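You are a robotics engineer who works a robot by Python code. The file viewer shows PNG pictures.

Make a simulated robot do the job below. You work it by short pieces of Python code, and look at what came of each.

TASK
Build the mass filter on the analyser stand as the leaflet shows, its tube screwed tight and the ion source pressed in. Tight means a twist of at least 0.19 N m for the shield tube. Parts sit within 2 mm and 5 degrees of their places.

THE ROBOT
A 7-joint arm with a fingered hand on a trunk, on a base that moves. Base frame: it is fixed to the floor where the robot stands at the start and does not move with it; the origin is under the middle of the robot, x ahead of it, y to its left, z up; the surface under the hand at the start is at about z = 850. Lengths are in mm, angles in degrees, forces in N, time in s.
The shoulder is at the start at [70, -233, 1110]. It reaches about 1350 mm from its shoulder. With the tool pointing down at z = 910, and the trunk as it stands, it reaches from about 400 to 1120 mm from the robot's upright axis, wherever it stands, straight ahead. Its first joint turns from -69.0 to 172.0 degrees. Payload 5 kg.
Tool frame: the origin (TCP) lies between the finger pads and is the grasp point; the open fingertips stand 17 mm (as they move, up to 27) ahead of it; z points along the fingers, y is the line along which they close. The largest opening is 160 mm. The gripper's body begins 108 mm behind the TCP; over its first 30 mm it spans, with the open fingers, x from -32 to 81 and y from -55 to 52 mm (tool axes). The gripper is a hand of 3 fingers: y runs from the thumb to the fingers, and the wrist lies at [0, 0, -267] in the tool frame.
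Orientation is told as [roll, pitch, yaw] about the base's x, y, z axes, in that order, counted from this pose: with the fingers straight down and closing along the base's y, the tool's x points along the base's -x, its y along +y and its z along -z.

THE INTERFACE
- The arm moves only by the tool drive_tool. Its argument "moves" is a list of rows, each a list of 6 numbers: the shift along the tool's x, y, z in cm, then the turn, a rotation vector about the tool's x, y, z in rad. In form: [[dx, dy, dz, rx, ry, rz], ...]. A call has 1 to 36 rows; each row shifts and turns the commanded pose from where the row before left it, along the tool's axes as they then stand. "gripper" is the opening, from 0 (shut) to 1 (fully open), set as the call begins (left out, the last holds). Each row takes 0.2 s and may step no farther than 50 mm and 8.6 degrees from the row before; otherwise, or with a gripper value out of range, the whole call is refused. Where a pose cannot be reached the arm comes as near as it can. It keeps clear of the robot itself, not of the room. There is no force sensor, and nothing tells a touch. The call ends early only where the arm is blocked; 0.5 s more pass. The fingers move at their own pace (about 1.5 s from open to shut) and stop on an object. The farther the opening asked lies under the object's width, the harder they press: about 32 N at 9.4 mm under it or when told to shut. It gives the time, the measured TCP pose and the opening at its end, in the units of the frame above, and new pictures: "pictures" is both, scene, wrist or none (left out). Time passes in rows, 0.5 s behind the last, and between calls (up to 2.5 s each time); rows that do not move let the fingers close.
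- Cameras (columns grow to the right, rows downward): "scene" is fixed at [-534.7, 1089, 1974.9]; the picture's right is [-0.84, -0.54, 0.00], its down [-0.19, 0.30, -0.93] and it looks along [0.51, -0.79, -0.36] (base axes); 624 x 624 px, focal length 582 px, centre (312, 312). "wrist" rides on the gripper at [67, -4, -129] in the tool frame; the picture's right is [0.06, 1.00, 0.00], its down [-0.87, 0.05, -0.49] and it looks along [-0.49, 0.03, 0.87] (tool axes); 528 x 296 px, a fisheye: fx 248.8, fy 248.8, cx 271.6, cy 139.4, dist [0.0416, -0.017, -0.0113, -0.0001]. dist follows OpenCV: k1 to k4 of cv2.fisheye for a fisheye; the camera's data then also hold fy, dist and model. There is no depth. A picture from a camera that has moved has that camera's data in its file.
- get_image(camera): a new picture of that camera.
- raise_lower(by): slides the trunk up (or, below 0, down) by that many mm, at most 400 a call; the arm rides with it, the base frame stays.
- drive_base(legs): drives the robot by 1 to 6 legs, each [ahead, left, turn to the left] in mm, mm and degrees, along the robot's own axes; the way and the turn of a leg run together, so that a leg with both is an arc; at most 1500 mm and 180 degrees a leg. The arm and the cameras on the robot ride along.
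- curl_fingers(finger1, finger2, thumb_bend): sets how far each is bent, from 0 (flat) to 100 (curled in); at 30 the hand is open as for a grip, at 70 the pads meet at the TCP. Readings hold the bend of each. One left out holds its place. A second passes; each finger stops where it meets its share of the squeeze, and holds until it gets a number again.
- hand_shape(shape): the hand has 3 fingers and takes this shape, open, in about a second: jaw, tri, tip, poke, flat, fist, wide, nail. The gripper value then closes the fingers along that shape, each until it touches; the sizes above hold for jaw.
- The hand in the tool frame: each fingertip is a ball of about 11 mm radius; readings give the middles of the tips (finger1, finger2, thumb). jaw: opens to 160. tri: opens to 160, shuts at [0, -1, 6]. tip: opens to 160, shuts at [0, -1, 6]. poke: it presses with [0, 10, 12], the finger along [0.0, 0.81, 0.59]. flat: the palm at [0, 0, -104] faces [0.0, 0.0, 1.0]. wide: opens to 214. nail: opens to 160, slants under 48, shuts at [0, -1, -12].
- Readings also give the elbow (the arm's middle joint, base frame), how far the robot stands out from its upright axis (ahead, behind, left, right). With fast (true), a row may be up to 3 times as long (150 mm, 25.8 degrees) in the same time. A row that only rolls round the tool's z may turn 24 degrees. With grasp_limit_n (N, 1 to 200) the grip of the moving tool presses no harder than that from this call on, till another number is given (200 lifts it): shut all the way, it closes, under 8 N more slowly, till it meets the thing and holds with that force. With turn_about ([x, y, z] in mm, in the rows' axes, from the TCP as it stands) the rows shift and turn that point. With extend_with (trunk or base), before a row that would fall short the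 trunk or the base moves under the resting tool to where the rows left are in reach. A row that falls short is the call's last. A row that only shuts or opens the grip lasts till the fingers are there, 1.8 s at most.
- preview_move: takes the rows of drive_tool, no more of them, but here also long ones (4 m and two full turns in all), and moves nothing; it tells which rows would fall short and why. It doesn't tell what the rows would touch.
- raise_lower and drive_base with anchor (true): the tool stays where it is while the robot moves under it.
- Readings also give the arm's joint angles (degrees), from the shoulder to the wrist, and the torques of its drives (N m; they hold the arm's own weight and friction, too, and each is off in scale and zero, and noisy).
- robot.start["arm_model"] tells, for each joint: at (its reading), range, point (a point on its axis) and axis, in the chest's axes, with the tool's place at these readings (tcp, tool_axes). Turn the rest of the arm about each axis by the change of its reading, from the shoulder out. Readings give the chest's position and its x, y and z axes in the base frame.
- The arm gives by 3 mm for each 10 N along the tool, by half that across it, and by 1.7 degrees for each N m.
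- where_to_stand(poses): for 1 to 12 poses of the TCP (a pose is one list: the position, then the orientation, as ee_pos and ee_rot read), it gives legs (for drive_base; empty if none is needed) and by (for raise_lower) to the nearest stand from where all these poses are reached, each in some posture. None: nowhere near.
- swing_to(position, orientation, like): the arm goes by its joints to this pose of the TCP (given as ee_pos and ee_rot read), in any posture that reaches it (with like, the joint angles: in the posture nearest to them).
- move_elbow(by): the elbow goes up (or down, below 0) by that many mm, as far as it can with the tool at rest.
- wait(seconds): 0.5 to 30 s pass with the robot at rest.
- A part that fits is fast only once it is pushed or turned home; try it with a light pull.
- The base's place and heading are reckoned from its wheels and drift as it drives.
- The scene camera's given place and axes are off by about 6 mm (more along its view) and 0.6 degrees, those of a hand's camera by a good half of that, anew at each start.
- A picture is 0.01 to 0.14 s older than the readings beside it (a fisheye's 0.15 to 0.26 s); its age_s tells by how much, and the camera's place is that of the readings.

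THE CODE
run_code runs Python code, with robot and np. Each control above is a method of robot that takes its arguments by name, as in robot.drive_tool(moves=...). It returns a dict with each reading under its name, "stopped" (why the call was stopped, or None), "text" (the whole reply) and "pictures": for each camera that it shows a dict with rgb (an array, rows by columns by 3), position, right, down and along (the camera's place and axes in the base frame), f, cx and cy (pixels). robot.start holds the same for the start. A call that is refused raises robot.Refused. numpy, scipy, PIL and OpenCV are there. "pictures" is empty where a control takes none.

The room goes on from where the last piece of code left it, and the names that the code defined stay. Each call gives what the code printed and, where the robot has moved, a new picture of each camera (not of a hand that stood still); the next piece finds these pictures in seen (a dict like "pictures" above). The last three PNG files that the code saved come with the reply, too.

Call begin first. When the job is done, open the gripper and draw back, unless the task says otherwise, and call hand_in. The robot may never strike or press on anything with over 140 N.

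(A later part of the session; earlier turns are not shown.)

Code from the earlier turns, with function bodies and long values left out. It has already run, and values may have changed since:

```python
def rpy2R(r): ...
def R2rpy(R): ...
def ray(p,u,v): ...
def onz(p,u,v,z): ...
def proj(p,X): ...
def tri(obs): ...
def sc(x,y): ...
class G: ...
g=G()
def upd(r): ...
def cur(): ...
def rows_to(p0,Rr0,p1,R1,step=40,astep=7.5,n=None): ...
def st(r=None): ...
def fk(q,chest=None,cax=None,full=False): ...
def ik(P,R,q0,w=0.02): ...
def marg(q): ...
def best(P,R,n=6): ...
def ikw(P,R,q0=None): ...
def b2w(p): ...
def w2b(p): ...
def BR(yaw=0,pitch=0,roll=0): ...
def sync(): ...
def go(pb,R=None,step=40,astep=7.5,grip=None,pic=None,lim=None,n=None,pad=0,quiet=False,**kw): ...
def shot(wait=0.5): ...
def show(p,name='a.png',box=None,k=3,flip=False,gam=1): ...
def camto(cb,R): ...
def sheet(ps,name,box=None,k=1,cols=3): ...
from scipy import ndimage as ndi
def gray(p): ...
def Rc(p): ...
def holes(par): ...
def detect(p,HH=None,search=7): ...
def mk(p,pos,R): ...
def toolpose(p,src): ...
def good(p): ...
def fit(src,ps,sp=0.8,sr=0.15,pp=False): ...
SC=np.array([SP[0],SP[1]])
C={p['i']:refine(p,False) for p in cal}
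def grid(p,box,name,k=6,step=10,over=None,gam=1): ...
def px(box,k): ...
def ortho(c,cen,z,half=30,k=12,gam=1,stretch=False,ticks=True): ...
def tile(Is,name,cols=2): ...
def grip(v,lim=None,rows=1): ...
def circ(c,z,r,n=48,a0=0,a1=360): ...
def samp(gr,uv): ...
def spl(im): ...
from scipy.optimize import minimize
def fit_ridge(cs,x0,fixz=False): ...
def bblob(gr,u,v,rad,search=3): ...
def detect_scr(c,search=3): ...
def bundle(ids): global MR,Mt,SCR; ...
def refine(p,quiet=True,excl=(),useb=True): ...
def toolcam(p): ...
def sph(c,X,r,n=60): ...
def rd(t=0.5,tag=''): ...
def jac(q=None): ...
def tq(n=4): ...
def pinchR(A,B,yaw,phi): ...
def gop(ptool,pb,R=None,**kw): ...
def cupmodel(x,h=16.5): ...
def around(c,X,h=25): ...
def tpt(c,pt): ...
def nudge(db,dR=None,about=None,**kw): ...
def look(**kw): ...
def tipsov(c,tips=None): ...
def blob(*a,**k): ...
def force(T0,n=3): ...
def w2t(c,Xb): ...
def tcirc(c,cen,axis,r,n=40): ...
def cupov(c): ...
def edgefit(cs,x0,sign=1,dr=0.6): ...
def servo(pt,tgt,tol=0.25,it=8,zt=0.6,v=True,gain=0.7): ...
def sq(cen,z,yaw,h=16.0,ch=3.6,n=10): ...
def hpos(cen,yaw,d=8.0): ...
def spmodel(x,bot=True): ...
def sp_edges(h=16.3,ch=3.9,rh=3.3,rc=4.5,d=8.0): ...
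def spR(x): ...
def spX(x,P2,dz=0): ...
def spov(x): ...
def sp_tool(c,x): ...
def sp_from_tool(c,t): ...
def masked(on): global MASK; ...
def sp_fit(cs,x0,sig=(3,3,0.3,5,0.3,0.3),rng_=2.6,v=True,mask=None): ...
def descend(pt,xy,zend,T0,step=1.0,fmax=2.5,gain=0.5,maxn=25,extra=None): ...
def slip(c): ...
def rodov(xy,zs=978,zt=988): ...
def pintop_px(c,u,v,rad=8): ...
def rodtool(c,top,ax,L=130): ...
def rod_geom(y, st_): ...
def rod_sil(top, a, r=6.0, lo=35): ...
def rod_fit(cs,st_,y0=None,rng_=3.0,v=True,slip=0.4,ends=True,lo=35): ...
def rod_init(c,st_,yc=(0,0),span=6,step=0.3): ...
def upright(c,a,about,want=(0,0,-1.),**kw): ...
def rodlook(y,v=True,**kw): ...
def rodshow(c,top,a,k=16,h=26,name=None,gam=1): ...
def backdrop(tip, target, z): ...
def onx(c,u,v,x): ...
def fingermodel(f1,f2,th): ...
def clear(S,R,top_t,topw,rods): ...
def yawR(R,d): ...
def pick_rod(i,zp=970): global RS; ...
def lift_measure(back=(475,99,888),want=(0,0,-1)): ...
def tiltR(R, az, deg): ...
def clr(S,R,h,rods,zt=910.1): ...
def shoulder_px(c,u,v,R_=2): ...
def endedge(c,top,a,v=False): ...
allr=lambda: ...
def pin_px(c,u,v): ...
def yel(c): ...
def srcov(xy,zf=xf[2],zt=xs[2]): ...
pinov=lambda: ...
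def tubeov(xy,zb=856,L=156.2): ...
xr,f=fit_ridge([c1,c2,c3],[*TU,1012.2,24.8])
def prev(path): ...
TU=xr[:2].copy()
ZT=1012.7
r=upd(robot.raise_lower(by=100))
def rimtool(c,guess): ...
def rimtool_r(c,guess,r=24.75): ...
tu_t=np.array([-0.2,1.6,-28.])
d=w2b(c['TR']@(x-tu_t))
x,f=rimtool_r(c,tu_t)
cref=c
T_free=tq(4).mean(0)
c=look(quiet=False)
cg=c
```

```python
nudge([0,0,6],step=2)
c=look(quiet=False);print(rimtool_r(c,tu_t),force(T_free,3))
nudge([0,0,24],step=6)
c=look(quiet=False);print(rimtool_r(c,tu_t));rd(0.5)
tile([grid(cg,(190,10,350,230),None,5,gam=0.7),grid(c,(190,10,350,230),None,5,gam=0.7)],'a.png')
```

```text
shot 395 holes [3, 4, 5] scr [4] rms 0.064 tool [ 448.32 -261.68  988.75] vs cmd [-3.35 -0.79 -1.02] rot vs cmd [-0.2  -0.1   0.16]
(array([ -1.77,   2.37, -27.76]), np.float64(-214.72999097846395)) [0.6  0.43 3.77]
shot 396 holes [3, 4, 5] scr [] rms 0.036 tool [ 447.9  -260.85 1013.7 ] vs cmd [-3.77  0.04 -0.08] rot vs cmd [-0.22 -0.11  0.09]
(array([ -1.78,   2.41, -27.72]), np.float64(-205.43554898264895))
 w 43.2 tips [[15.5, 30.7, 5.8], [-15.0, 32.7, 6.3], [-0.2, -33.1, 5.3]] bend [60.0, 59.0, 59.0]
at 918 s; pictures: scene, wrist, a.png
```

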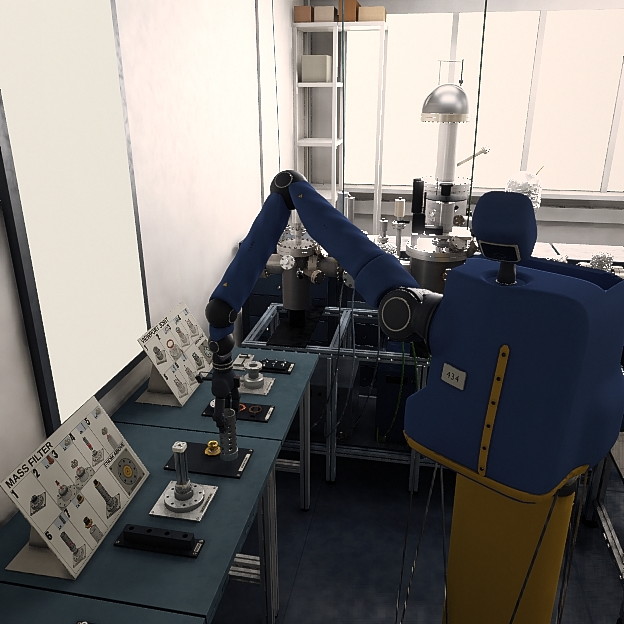

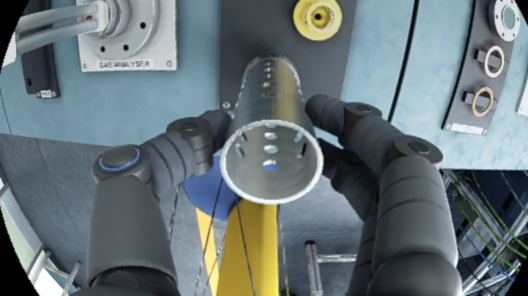

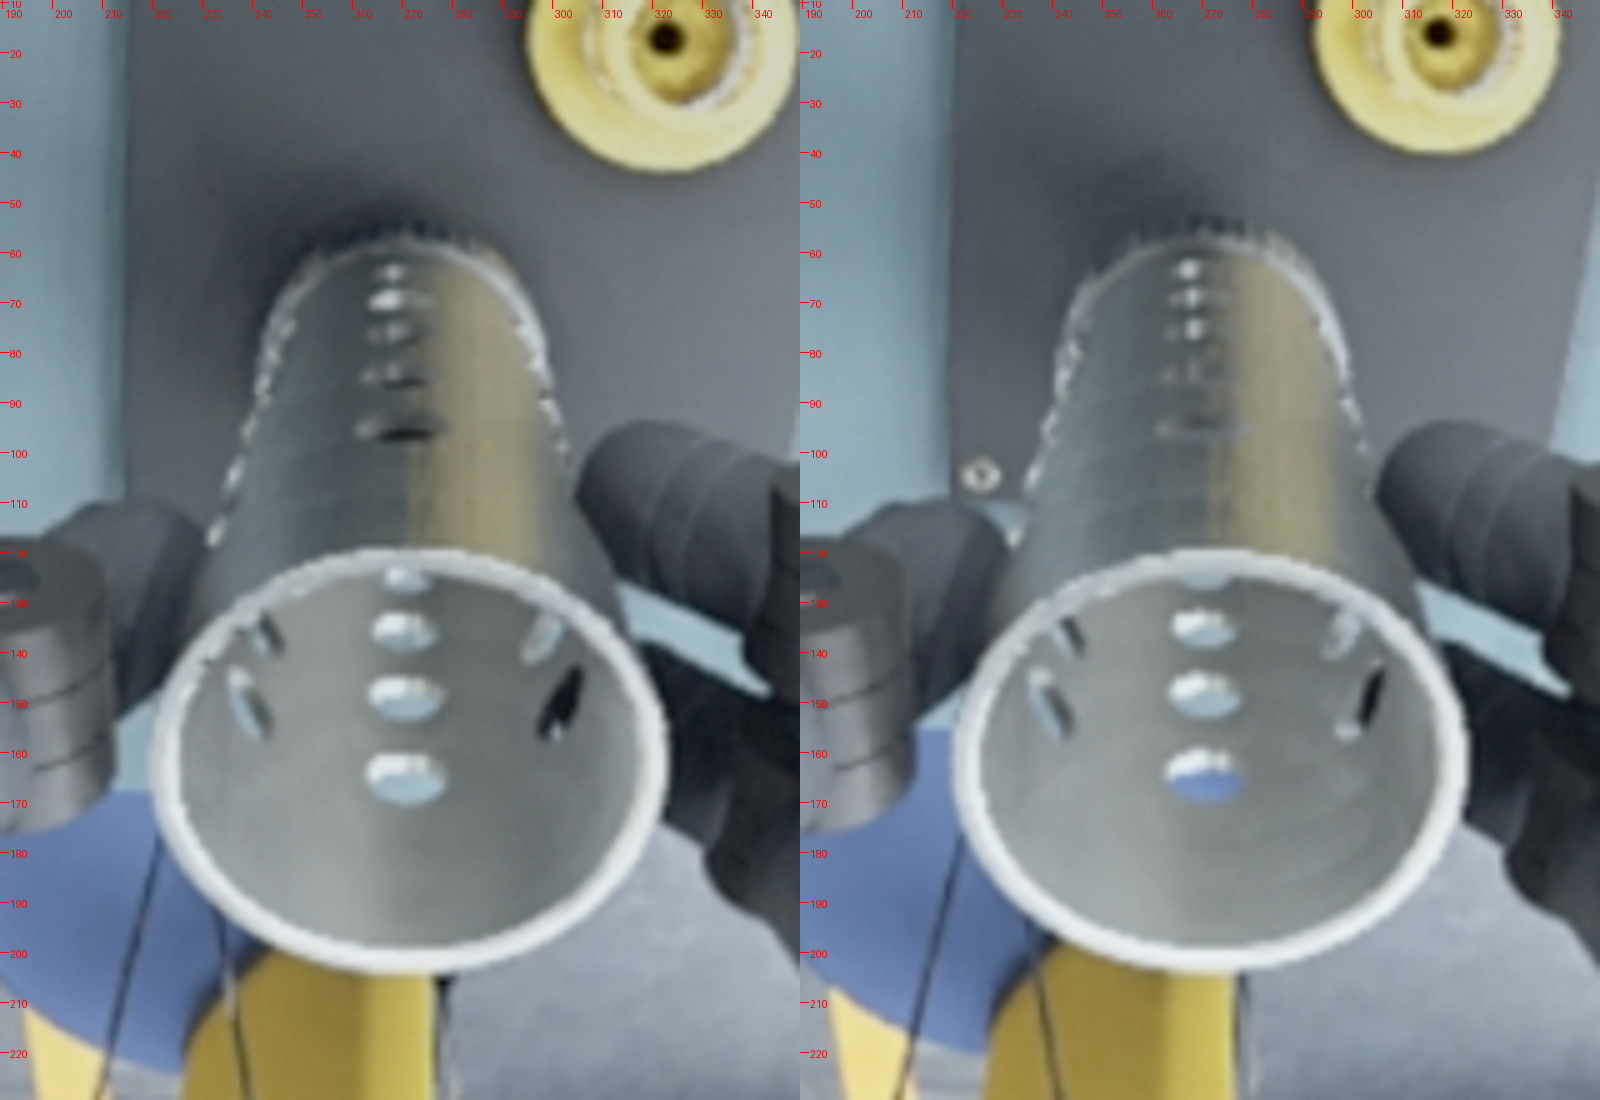

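```python
LT=156.7
def hp(c): 
    G=gray(c);return ndi.gaussian_filter(G,0.6)-ndi.gaussian_filter(G,2.2)
def tring(c,cen,r,a0=-100,a1=100,n=60):
    a=np.radians(np.linspace(a0,a1,n));X=np.array(cen)+np.stack([r*np.cos(a),r*np.sin(a),0*a],1);return X@c['TR'].T+c['TP']
top_ref=rimtool_r(cref,tu_t)[0];ax_ref=cref['TR'].T@np.array([0,0,-1.]);print(top_ref,ax_ref,top_ref+LT*ax_ref)
G_=spl(hp(cref))
o=minimize(lambda y:-samp(G_,proj(cref,tring(cref,top_ref+ax_ref*y[0],y[1]))).mean(),[138,27],method='Nelder-Mead',options=dict(initial_simplex=[[138,27],[141,27],[138,27.6]]));print(o.x,o.fun)
ringp=o.x
def ringfit(c,top):
    G_=spl(hp(c));z=top[2]+ringp[0]
    best=None
    for dx in (-1.5,0,1.5):
        x0=(top_ref+ax_ref*ringp[0])[:2]+[dx,0]
        o=minimize(lambda y:-samp(G_,proj(c,tring(c,[y[0],y[1],z],ringp[1]))).mean(),x0,method='Nelder-Mead',options=dict(initial_simplex=np.vstack([x0,x0+np.eye(2)*.6])))
        if best is None or o.fun<best.fun: best=o
    return np.r_[best.x,z],best.fun
def tubepose(c,v=True):
    top,f=rimtool_r(c,[-1.7,2.3,-27.8]);rg,f2=ringfit(c,top);ax=(rg-top)/np.linalg.norm(rg-top);bot=top+LT*ax
    if v: print('top',top,'bot',bot,'f',round(f,1),round(f2,1),'world tilt',np.degrees(w2b(c['TR']@ax)[:2]))
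    return top,bot,ax
for cc in (cref,cg,C[395],C[396]): tubepose(cc)
nudge([0,0,100],step=20)
c=look(quiet=False);tubepose(c)
nudge([0,0,85],step=20)
c=look(quiet=False);top,bot,ax=tubepose(c);print(tpt(c,bot));st();print(marg(np.array(g.last['joint angles'])))
```

```text
[ -0.63   1.75 -28.25] [-0. -0.  1.] [ -0.97   1.09 128.45]
[134.27  26.91] -17.579249856646708
top [ -0.63   1.75 -28.25] bot [ -0.88   0.49 128.45] f -199.7 -18.6 world tilt [0.03 0.22]
top [ -1.3    2.21 -28.34] bot [ -1.23   0.29 128.35] f -196.5 -17.4 world tilt [0.15 0.38]
top [ -1.77   2.37 -27.76] bot [ -0.11   0.06 128.91] f -214.7 -19.0 world tilt [0.7  0.65]
top [ -1.77   2.41 -27.73] bot [ -0.27   0.09 128.95] f -205.4 -15.6 world tilt [0.66 0.62]
shot 397 holes [3, 4, 5] scr [2, 3, 4] rms 0.169 tool [ 447.79 -260.82 1113.72] vs cmd [-3.88  0.06 -0.06] rot vs cmd [-0.23 -0.06  0.12]
top [ -1.52   2.22 -27.78] bot [ -0.01  -0.07 128.9 ] f -207.2 -11.3 world tilt [0.61 0.61]
shot 398 holes [3, 4, 5] scr [2, 3] rms 0.211 tool [ 448.16 -261.38 1199.88] vs cmd [-3.51 -0.5   1.11] rot vs cmd [-0.22 -0.12  0.11]
top [ -1.47   2.28 -27.78] bot [  0.57  -1.03 128.87] f -202.1 -10.1 world tilt [0.86 0.99]
[ 449.   -260.84 1071.01]
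t 921.4 pos [516.7, -68.7, 1199.5] rot [0.2, 0.2, -157.4] w 43.2 stop None q [21.3, 136.2, -49.9, 126.9, -48.9, 22.0, -107.9]
[87.3 10.8 97.1 17.1 35.1 93.  64.1]
at 921 s; pictures: scene, wrist
```

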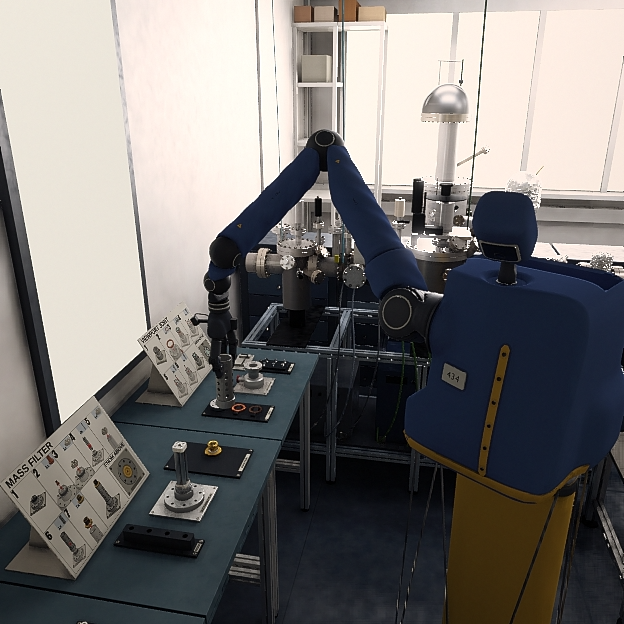

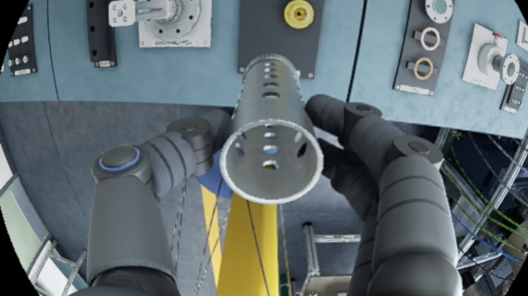

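```python
nudge([75,95,0],step=20)
c=look(quiet=False);top,bot,ax=tubepose(c);print(tpt(c,bot));ch=c
def tubeov_t(c,top,ax):
    return [(tcirc(c,top,ax,26,60),'red'),(tcirc(c,top+ax*134,ax,27.5,60),'yellow'),(tcirc(c,top+ax*LT,ax,27.5,60),'lime')]+[(tcirc(c,top+ax*d,ax,26,60),'cyan') for d in (60,100)]
tile([grid(c,(220,30,320,140),None,9,gam=0.8),grid(c,(220,30,320,140),None,9,gam=0.8,over=tubeov_t(c,top,ax))],'a.png')
```

```text
shot 399 holes [0, 1, 4, 5, 6, 7] scr [4] rms 0.099 tool [ 523.65 -166.28 1199.75] vs cmd [-3.02 -0.39  0.97] rot vs cmd [-0.2  -0.08  0.13]
top [ -1.66   2.26 -27.64] bot [  1.86  -1.8  128.97] f -227.7 -11.7 world tilt [1.37 1.29]
[ 525.69 -164.92 1070.77]
at 924 s; pictures: scene, wrist, a.png
```

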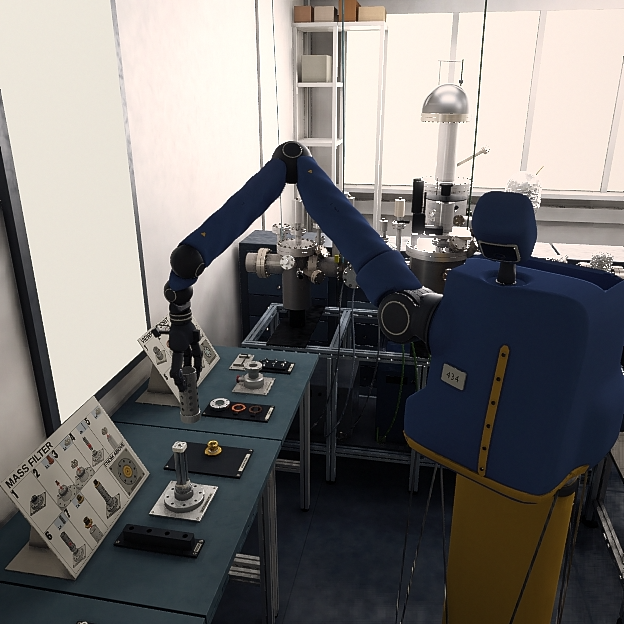

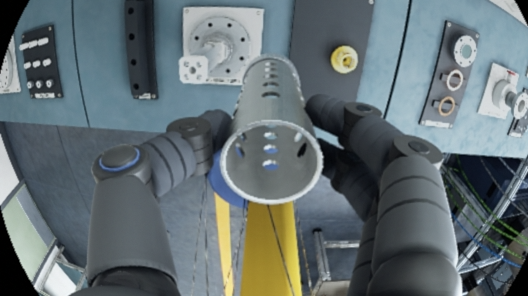

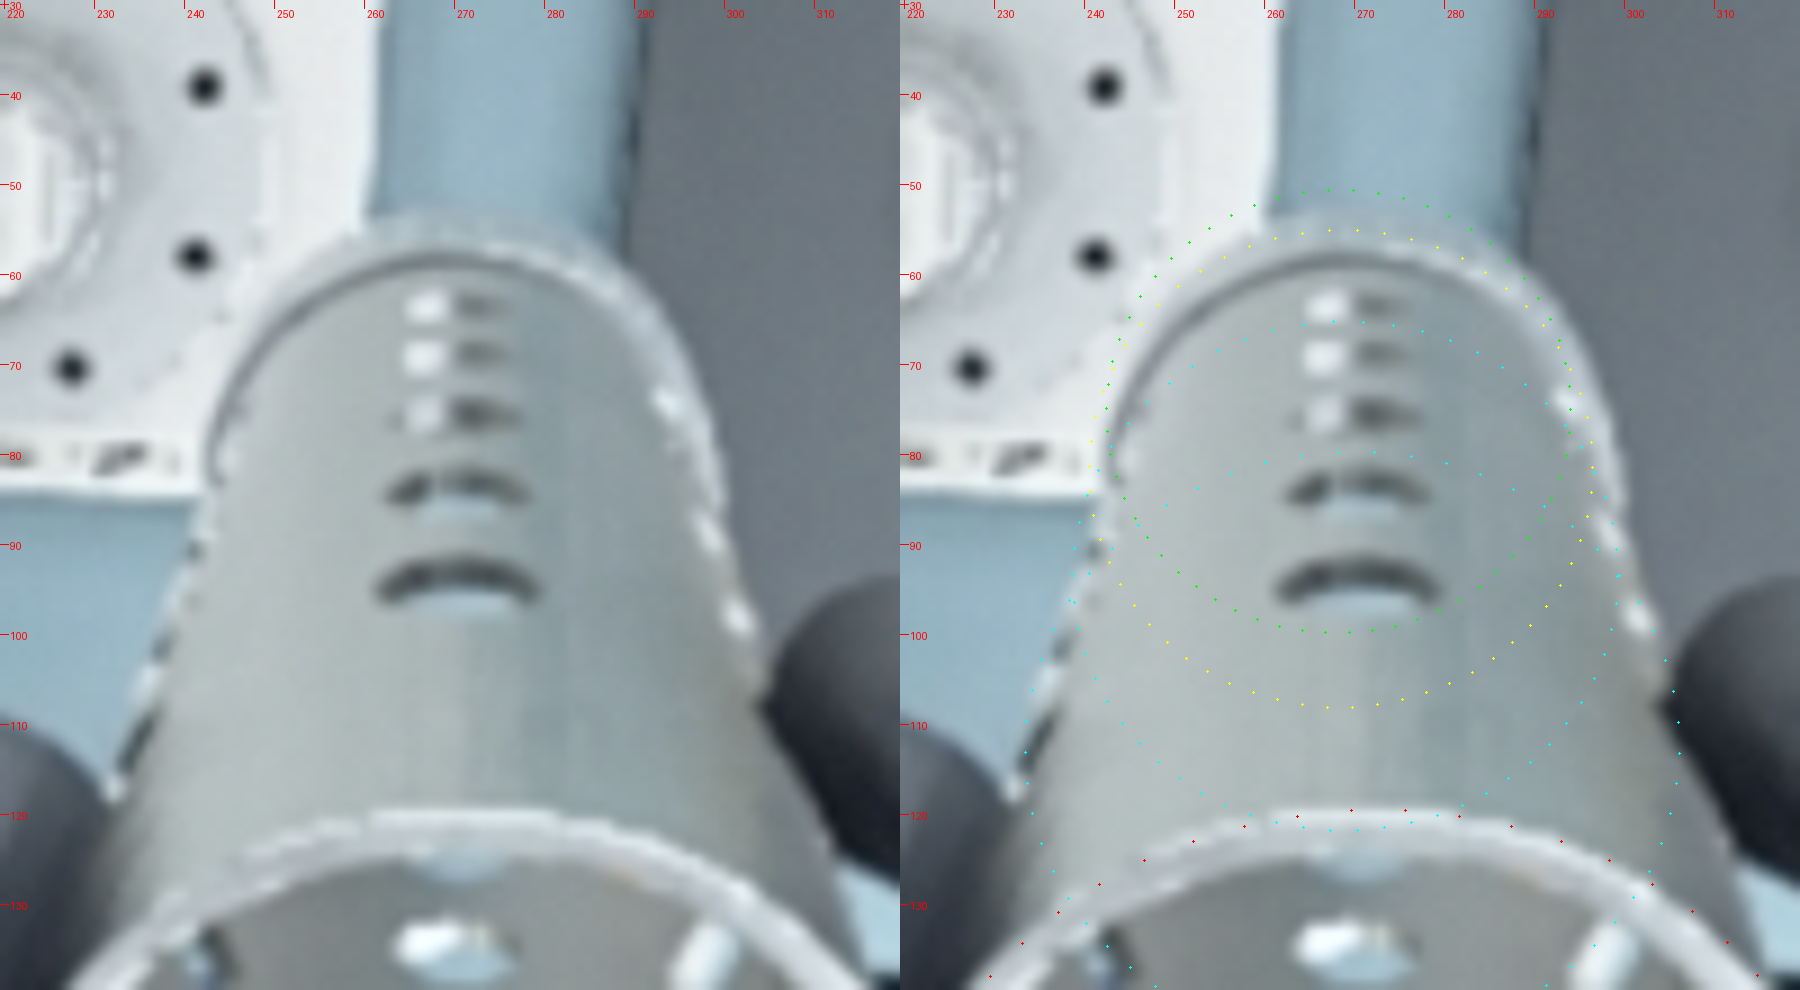

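```python
def colfit(c,x0=(0,1.0,27.5),z=128.9,a0=-85,a1=85,sgn=1,v=True):
    G_=spl(gray(c))
    def f(y):
        d=samp(G_,proj(c,tring(c,[y[0],y[1],z],y[2]-0.7,a0,a1)))-samp(G_,proj(c,tring(c,[y[0],y[1],z],y[2]+0.7,a0,a1)))
        return -(sgn*d if sgn else np.abs(d)).mean()
    x0=np.array(x0,float);o=minimize(f,x0,method='Nelder-Mead',options=dict(initial_simplex=np.vstack([x0,x0+np.eye(3)*.6])))
    if v: print(o.x,o.fun)
    return o.x
Is=[]
for k in (397,398):
    c=C[k];y=colfit(c);top=rimtool_r(c,[-1.7,2.3,-27.8])[0];b=np.r_[y[:2],128.9];a=(b-top)/np.linalg.norm(b-top)
    ov=[(tring(c,b,y[2],-180,180),'lime'),(tring(c,top+a*134,y[2],-180,180),'yellow')]+[(tcirc(c,top+a*d,a,26,60),'cyan') for d in (60,100)]
    Is+=[grid(c,(225,40,315,125),None,10,gam=0.8),grid(c,(225,40,315,125),None,10,gam=0.8,over=ov)]
tile(Is,'a.png')
```

```text
[-3.64  0.73 30.01] -24.33790155770158
[-1.27  0.32 28.33] -23.904499223438325
at 924 s; pictures: a.png
```

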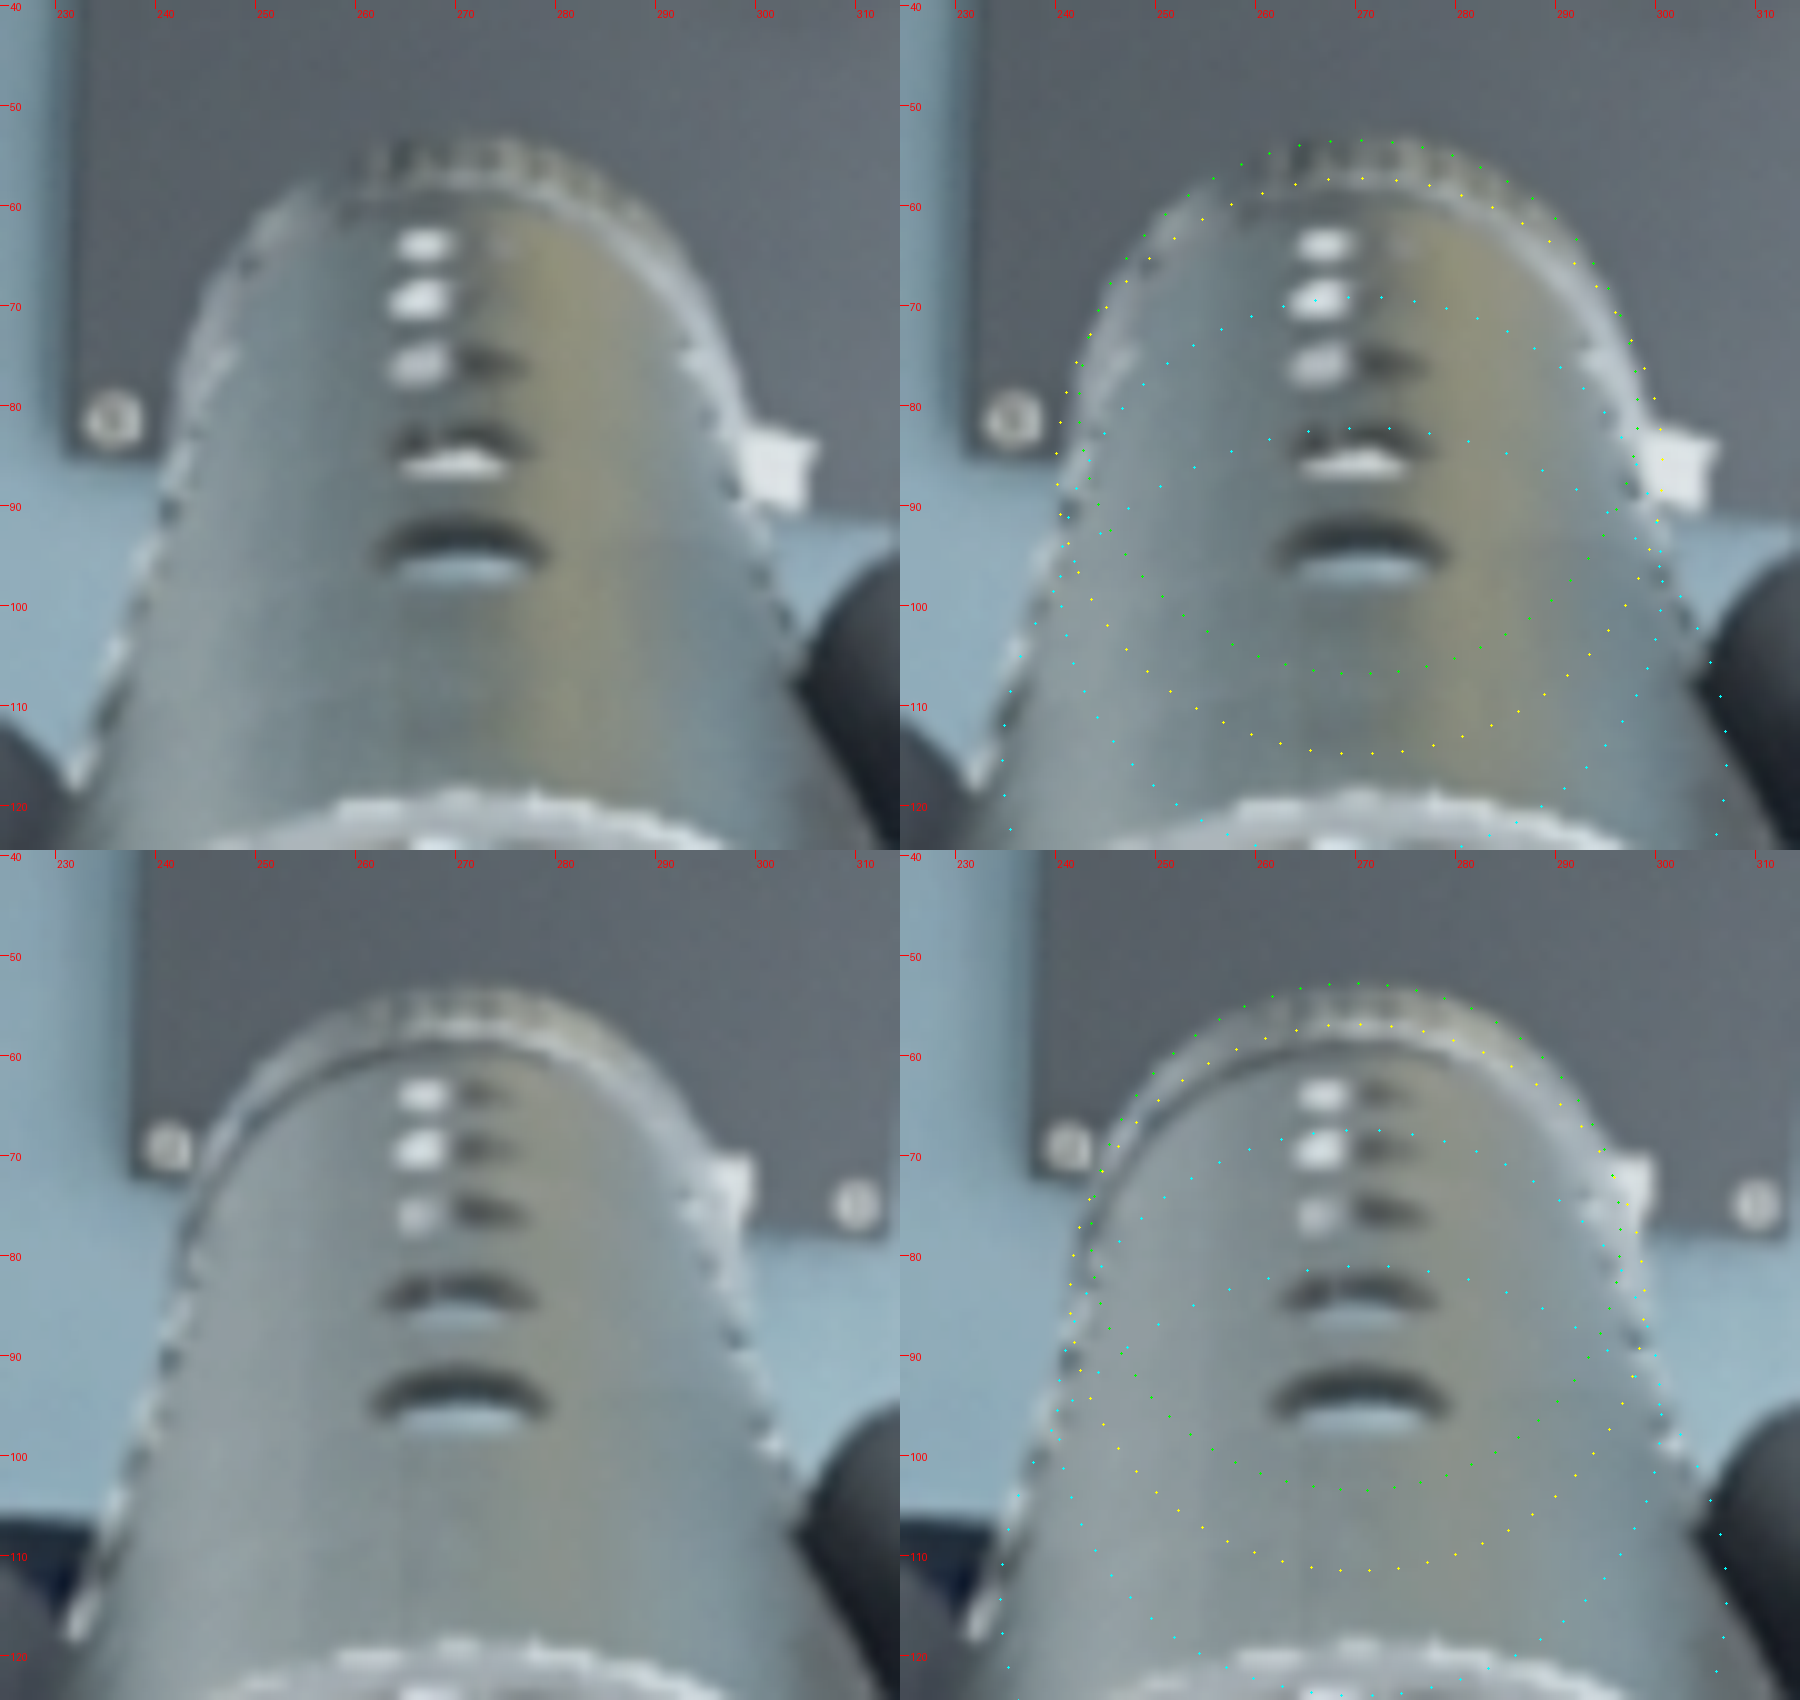

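```python
tb=np.array([-0.7,0.6,128.9]);tt=np.array([-1.7,2.3,-27.7]);ta=(tb-tt)/np.linalg.norm(tb-tt)
c=look();print(upright(c,ta,tb))
c=look();e=np.r_[SC,1065]-tpt(c,tb);nudge(e,step=15)
c=servo(tb,[*SC,1055],tol=0.35,it=5)
print('top',tpt(c,tt),'bot',tpt(c,tb));print(rimtool_r(c,tt));st()
p=robot.get_image(camera='scene')['pictures']['scene']
tile([grid(c,(205,5,335,135),None,7,gam=0.8),grid(p,(140,360,230,510),None,6)],'a.png')
```

```text
[-0.42  0.46  0.  ]
  err [-0.15 -0.87 -9.15] [0, 1, 2, 5, 6, 7]
  err [-0.25  0.09  0.2 ] [0, 1, 2, 5, 6, 7]
top [ 523.56  -73.51 1211.41] bot [ 523.02  -72.67 1054.8 ]
(array([ -1.79,   2.33, -27.45]), np.float64(-202.15317700816576))
t 929.9 pos [514.6, 135.2, 1183.8] rot [0.3, -0.6, -157.4] w 43.2 stop None q [-3.3, 126.3, -18.5, 116.0, -54.6, 23.4, -96.2]
at 930 s; pictures: scene, wrist, a.png
```

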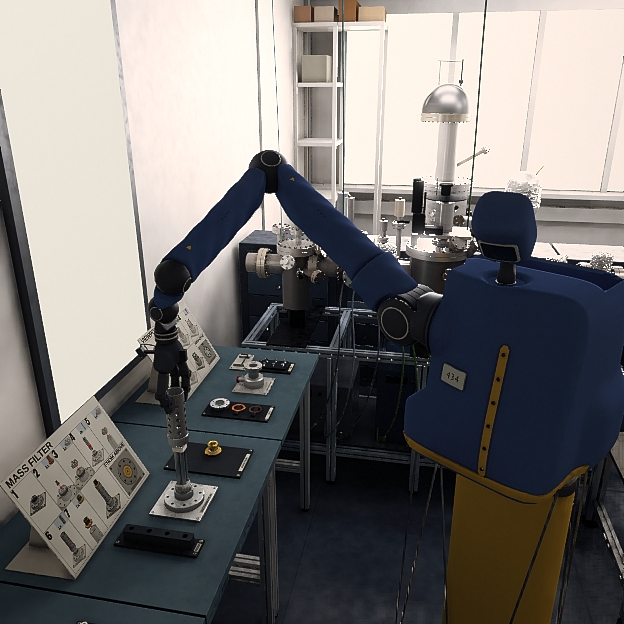

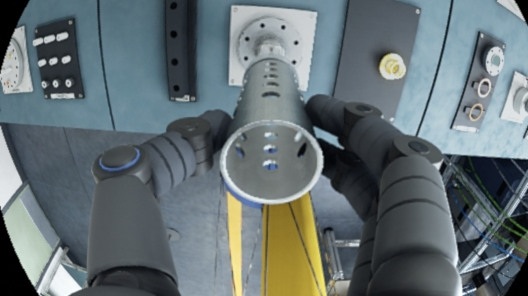

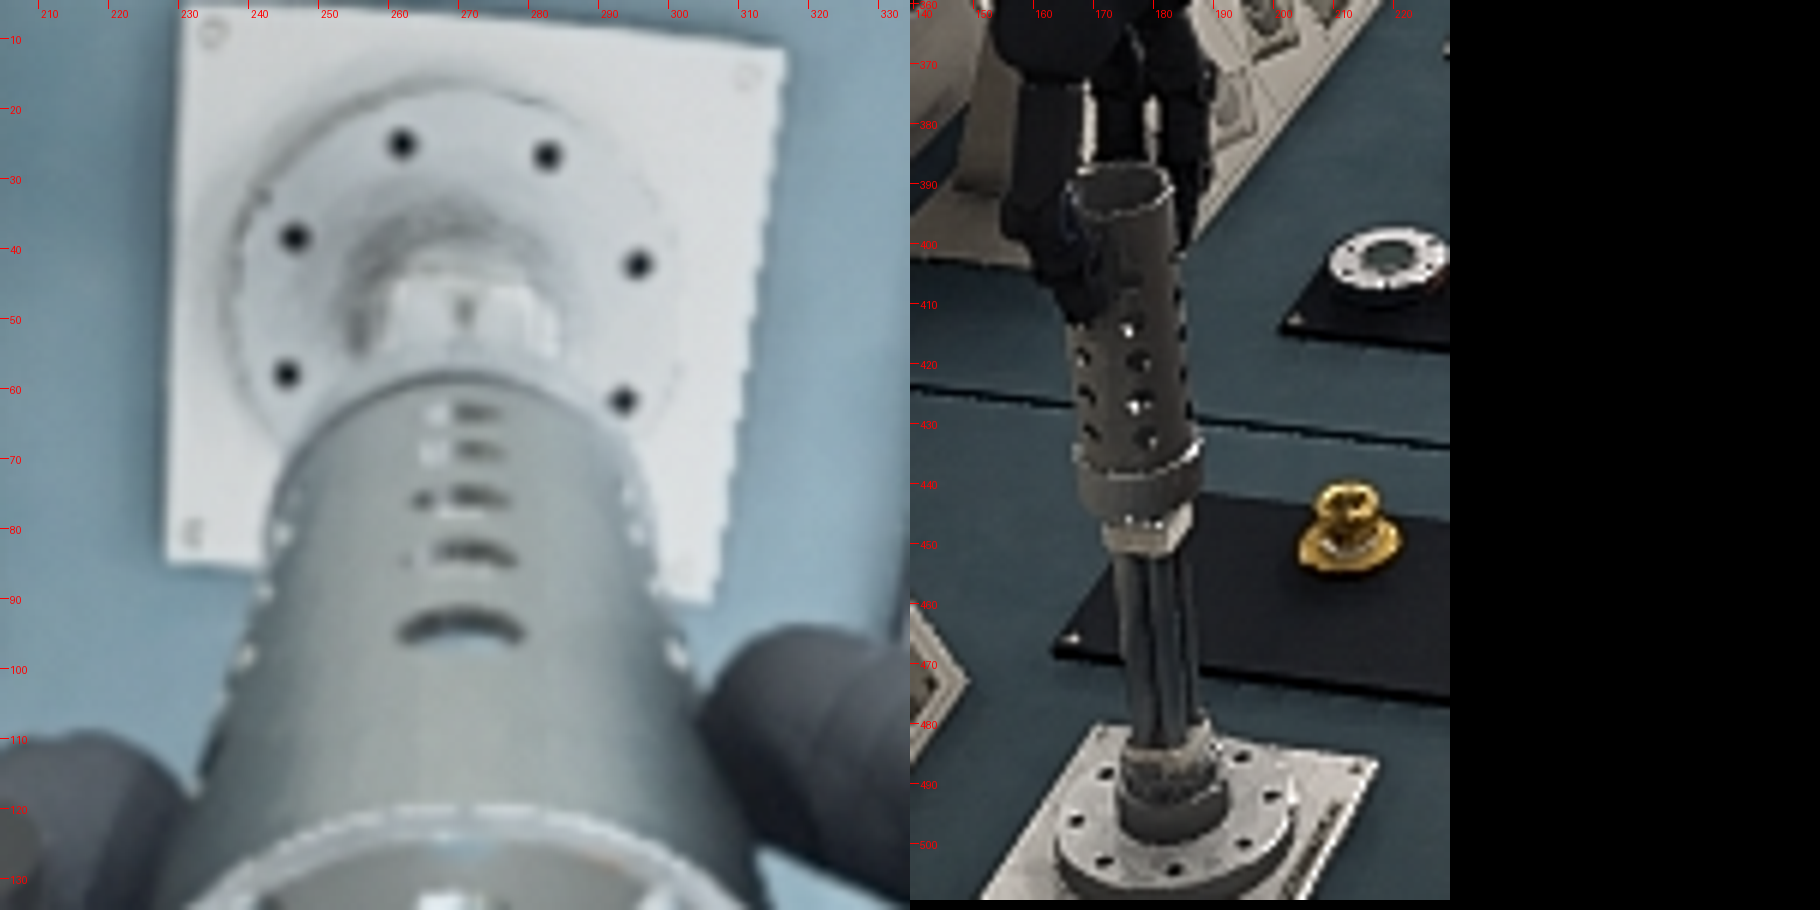

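```python
print(upright(c,ta,tb))
c=servo(tb,[*SC,1047],tol=0.35,it=4)
T0=tq(4).mean(0)
ex=lambda c:('top',tpt(c,tt)[:2],'rim',rimtool_r(c,tt)[0])
c=descend(tb,SC,1028,T0,step=2.0,fmax=3,extra=ex)
p=robot.get_image(camera='scene')['pictures']['scene']
tile([grid(c,(205,5,335,135),None,7,gam=0.8),grid(p,(140,360,230,510),None,6)],'a.png')
```

```text
[-0.31 -0.2  -0.  ]
  err [ 0.28  1.12 -8.35] [0, 1, 2, 6, 7]
  err [-0.02 -0.45  0.06] [0, 1, 2, 6, 7]
  err [-0.07 -0.54  0.39] [0, 1, 2, 6, 7]
  err [0.04 0.53 0.04] [0, 1, 2, 6, 7]
[ 522.38  -72.59 1044.79] F [-0.49 -0.19  0.16] [0, 1, 2, 6, 7] ('top', array([522.69, -72.09]), 'rim', array([ -2.02,   1.48, -26.91]))
[ 522.24  -72.63 1043.38] F [ 0.24  0.23 -0.64] [0, 1, 2, 6, 7] ('top', array([522.5 , -72.15]), 'rim', array([ -2.09,   1.59, -26.88]))
[ 523.24  -72.54 1040.7 ] F [-0.72 -0.06  0.11] [0, 1, 2, 6, 7] ('top', array([523.6 , -71.98]), 'rim', array([ -2.13,   1.61, -26.85]))
[ 523.12  -72.81 1038.24] F [-1.52 -0.36  0.75] [0, 1, 2, 6, 7] ('top', array([523.62, -72.32]), 'rim', array([ -2.14,   1.6 , -26.84]))
[ 522.9   -73.12 1036.93] F [-1.27 -0.55  1.  ] [0, 1, 2, 6, 7] ('top', array([523.33, -72.56]), 'rim', array([ -2.12,   1.61, -26.86]))
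[ 522.42  -72.43 1035.32] F [-1.12 -0.59  0.71] [0, 1, 2, 6, 7] ('top', array([522.8 , -72.06]), 'rim', array([ -1.88,   1.75, -26.84]))
[ 522.69  -72.56 1032.85] F [-1.23 -0.44  0.79] [0, 1, 2, 6, 7] ('top', array([522.95, -72.08]), 'rim', array([ -1.72,   1.76, -26.9 ]))
[ 522.49  -72.64 1031.18] F [-0.57 -0.26  0.4 ] [0, 1, 2, 6, 7] ('top', array([522.67, -72.1 ]), 'rim', array([ -1.81,   1.76, -26.85]))
[ 523.4   -71.69 1028.94] F [-0.97  0.31  0.41] [0, 1, 2, 6, 7] ('top', array([523.86, -71.2 ]), 'rim', array([ -1.83,   1.75, -26.81]))
[ 523.38  -72.91 1026.36] F [-1.75 -0.56  1.23] [0, 1, 2, 5, 6, 7] ('top', array([523.75, -72.47]), 'rim', array([ -1.67,   2.4 , -27.03]))
at 951 s; pictures: scene, wrist, a.png
```

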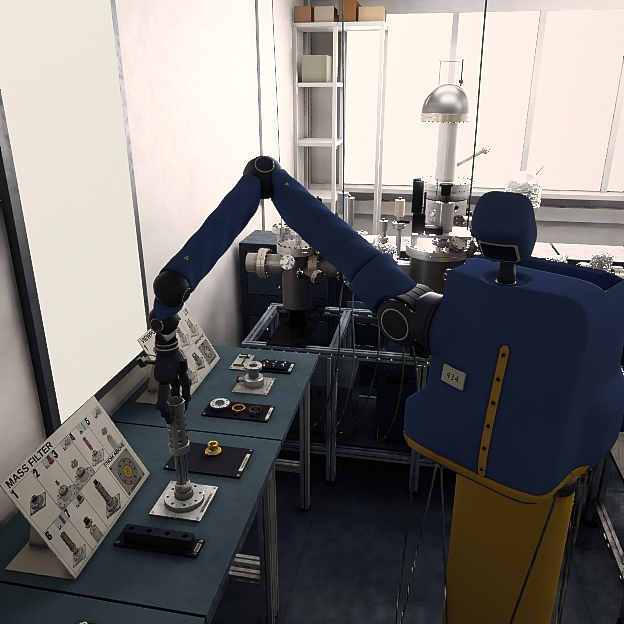

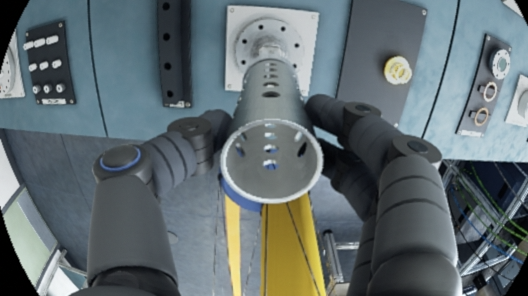

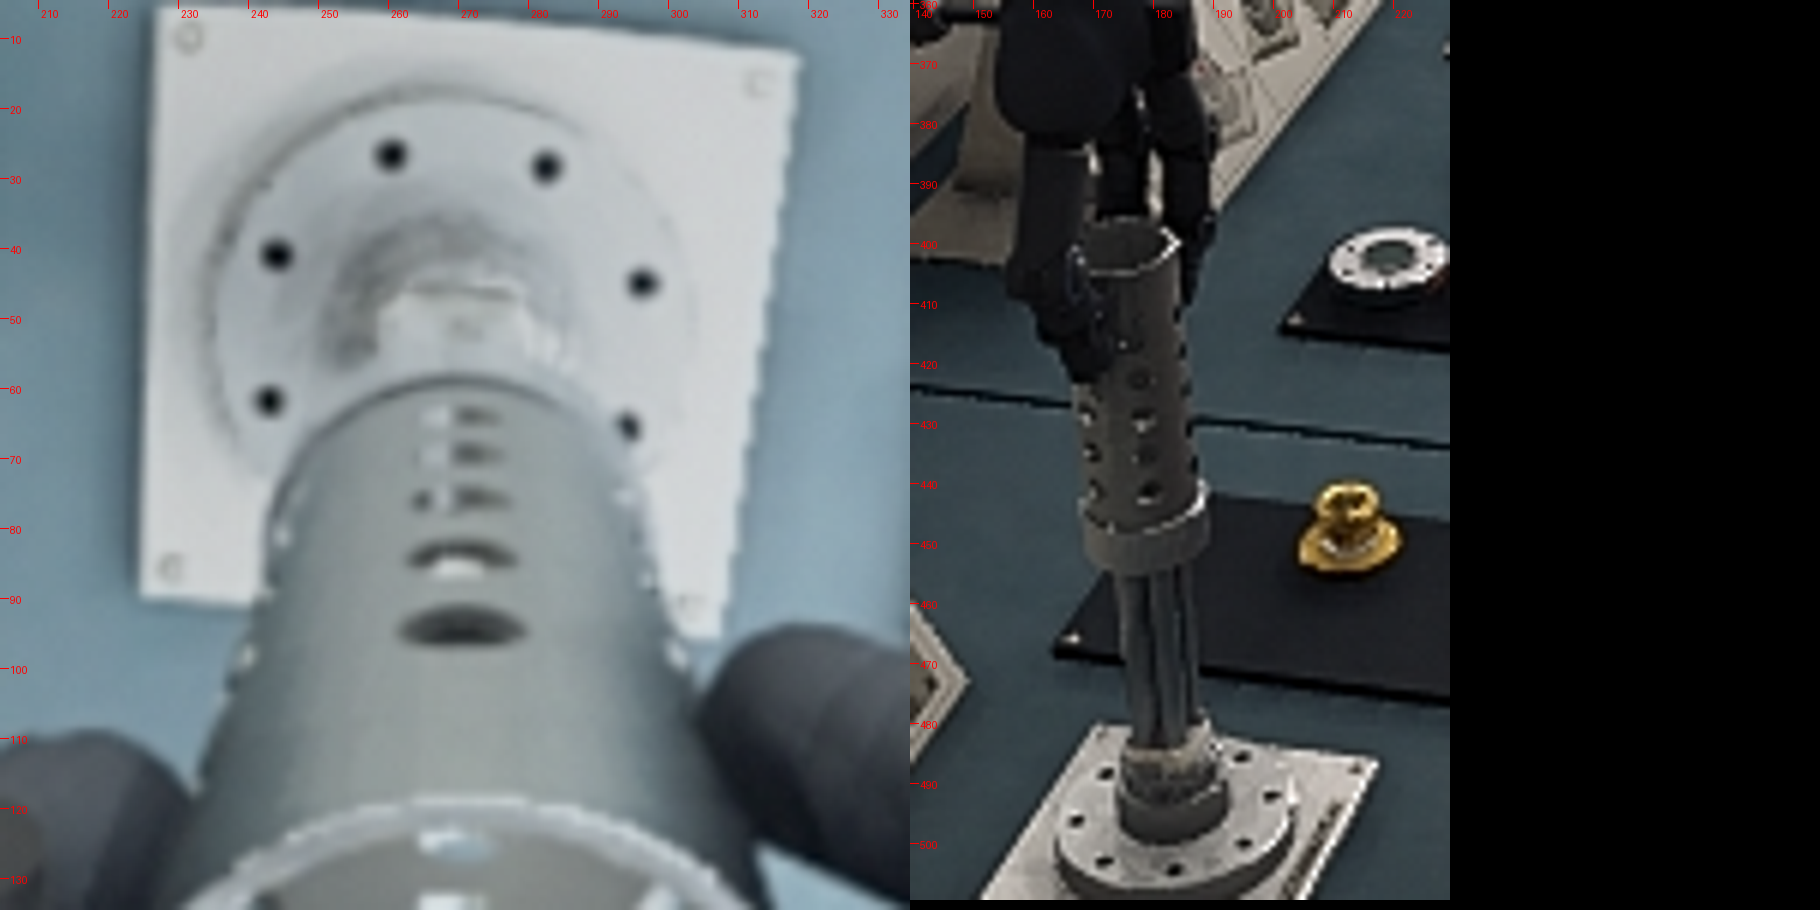

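```python
for z in (1012,997,982,967,952,938,927):
    e=np.r_[SC,z]-tpt(c,tb);e[:2]=np.clip(e[:2]*0.7,-.7,.7);nudge(e,step=4)
    c=look();print(tpt(c,tb),ex(c),c['ks'],c['rms'])
    if np.linalg.norm(tpt(c,tt)[:2]-tpt(c,tb)[:2])>1.0: print(upright(c,ta,tb));c=look()
st()
p=robot.get_image(camera='scene')['pictures']['scene']
tile([grid(c,(205,5,335,135),None,7,gam=1.3),grid(p,(140,390,230,540),None,6)],'a.png')
```

```text
[ 522.72  -72.57 1012.64] ('top', array([523.12, -72.14]), 'rim', array([ -1.74,   2.44, -27.01])) [0, 1, 2, 5, 6, 7] 0.14379784227148829
[521.73 -73.11 996.82] ('top', array([522.06, -72.67]), 'rim', array([ -1.75,   2.44, -26.97])) [0, 1, 2, 6, 7] 0.07967719587673468
[522.52 -73.02 982.27] ('top', array([522.87, -72.64]), 'rim', array([ -1.7 ,   2.47, -27.01])) [0, 1, 2, 6, 7] 0.1311173443395335
[522.67 -72.57 966.32] ('top', array([522.96, -72.11]), 'rim', array([ -1.68,   2.49, -27.01])) [0, 1, 2, 6, 7] 0.1763708147590172
[523.43 -72.75 951.99] ('top', array([523.87, -72.29]), 'rim', array([ -2.5 ,   1.94, -26.79])) [0, 1, 2, 6, 7] 0.09923926884731166
[522.38 -72.18 938.93] ('top', array([522.74, -71.65]), 'rim', array([ -2.42,   1.92, -26.83])) [0, 1, 2, 6, 7] 0.08138742953931886
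[522.54 -72.81 925.86] ('top', array([522.9 , -72.32]), 'rim', array([ -2.53,   1.91, -26.74])) [0, 1, 2, 6, 7] 0.07407124010612749
t 962.8 pos [514.2, 135.7, 1055.2] rot [0.8, -0.5, -157.4] w 42.7 stop None q [-14.6, 118.6, -16.1, 114.9, -50.7, 12.7, -95.6]
at 963 s; pictures: scene, wrist, a.png
```

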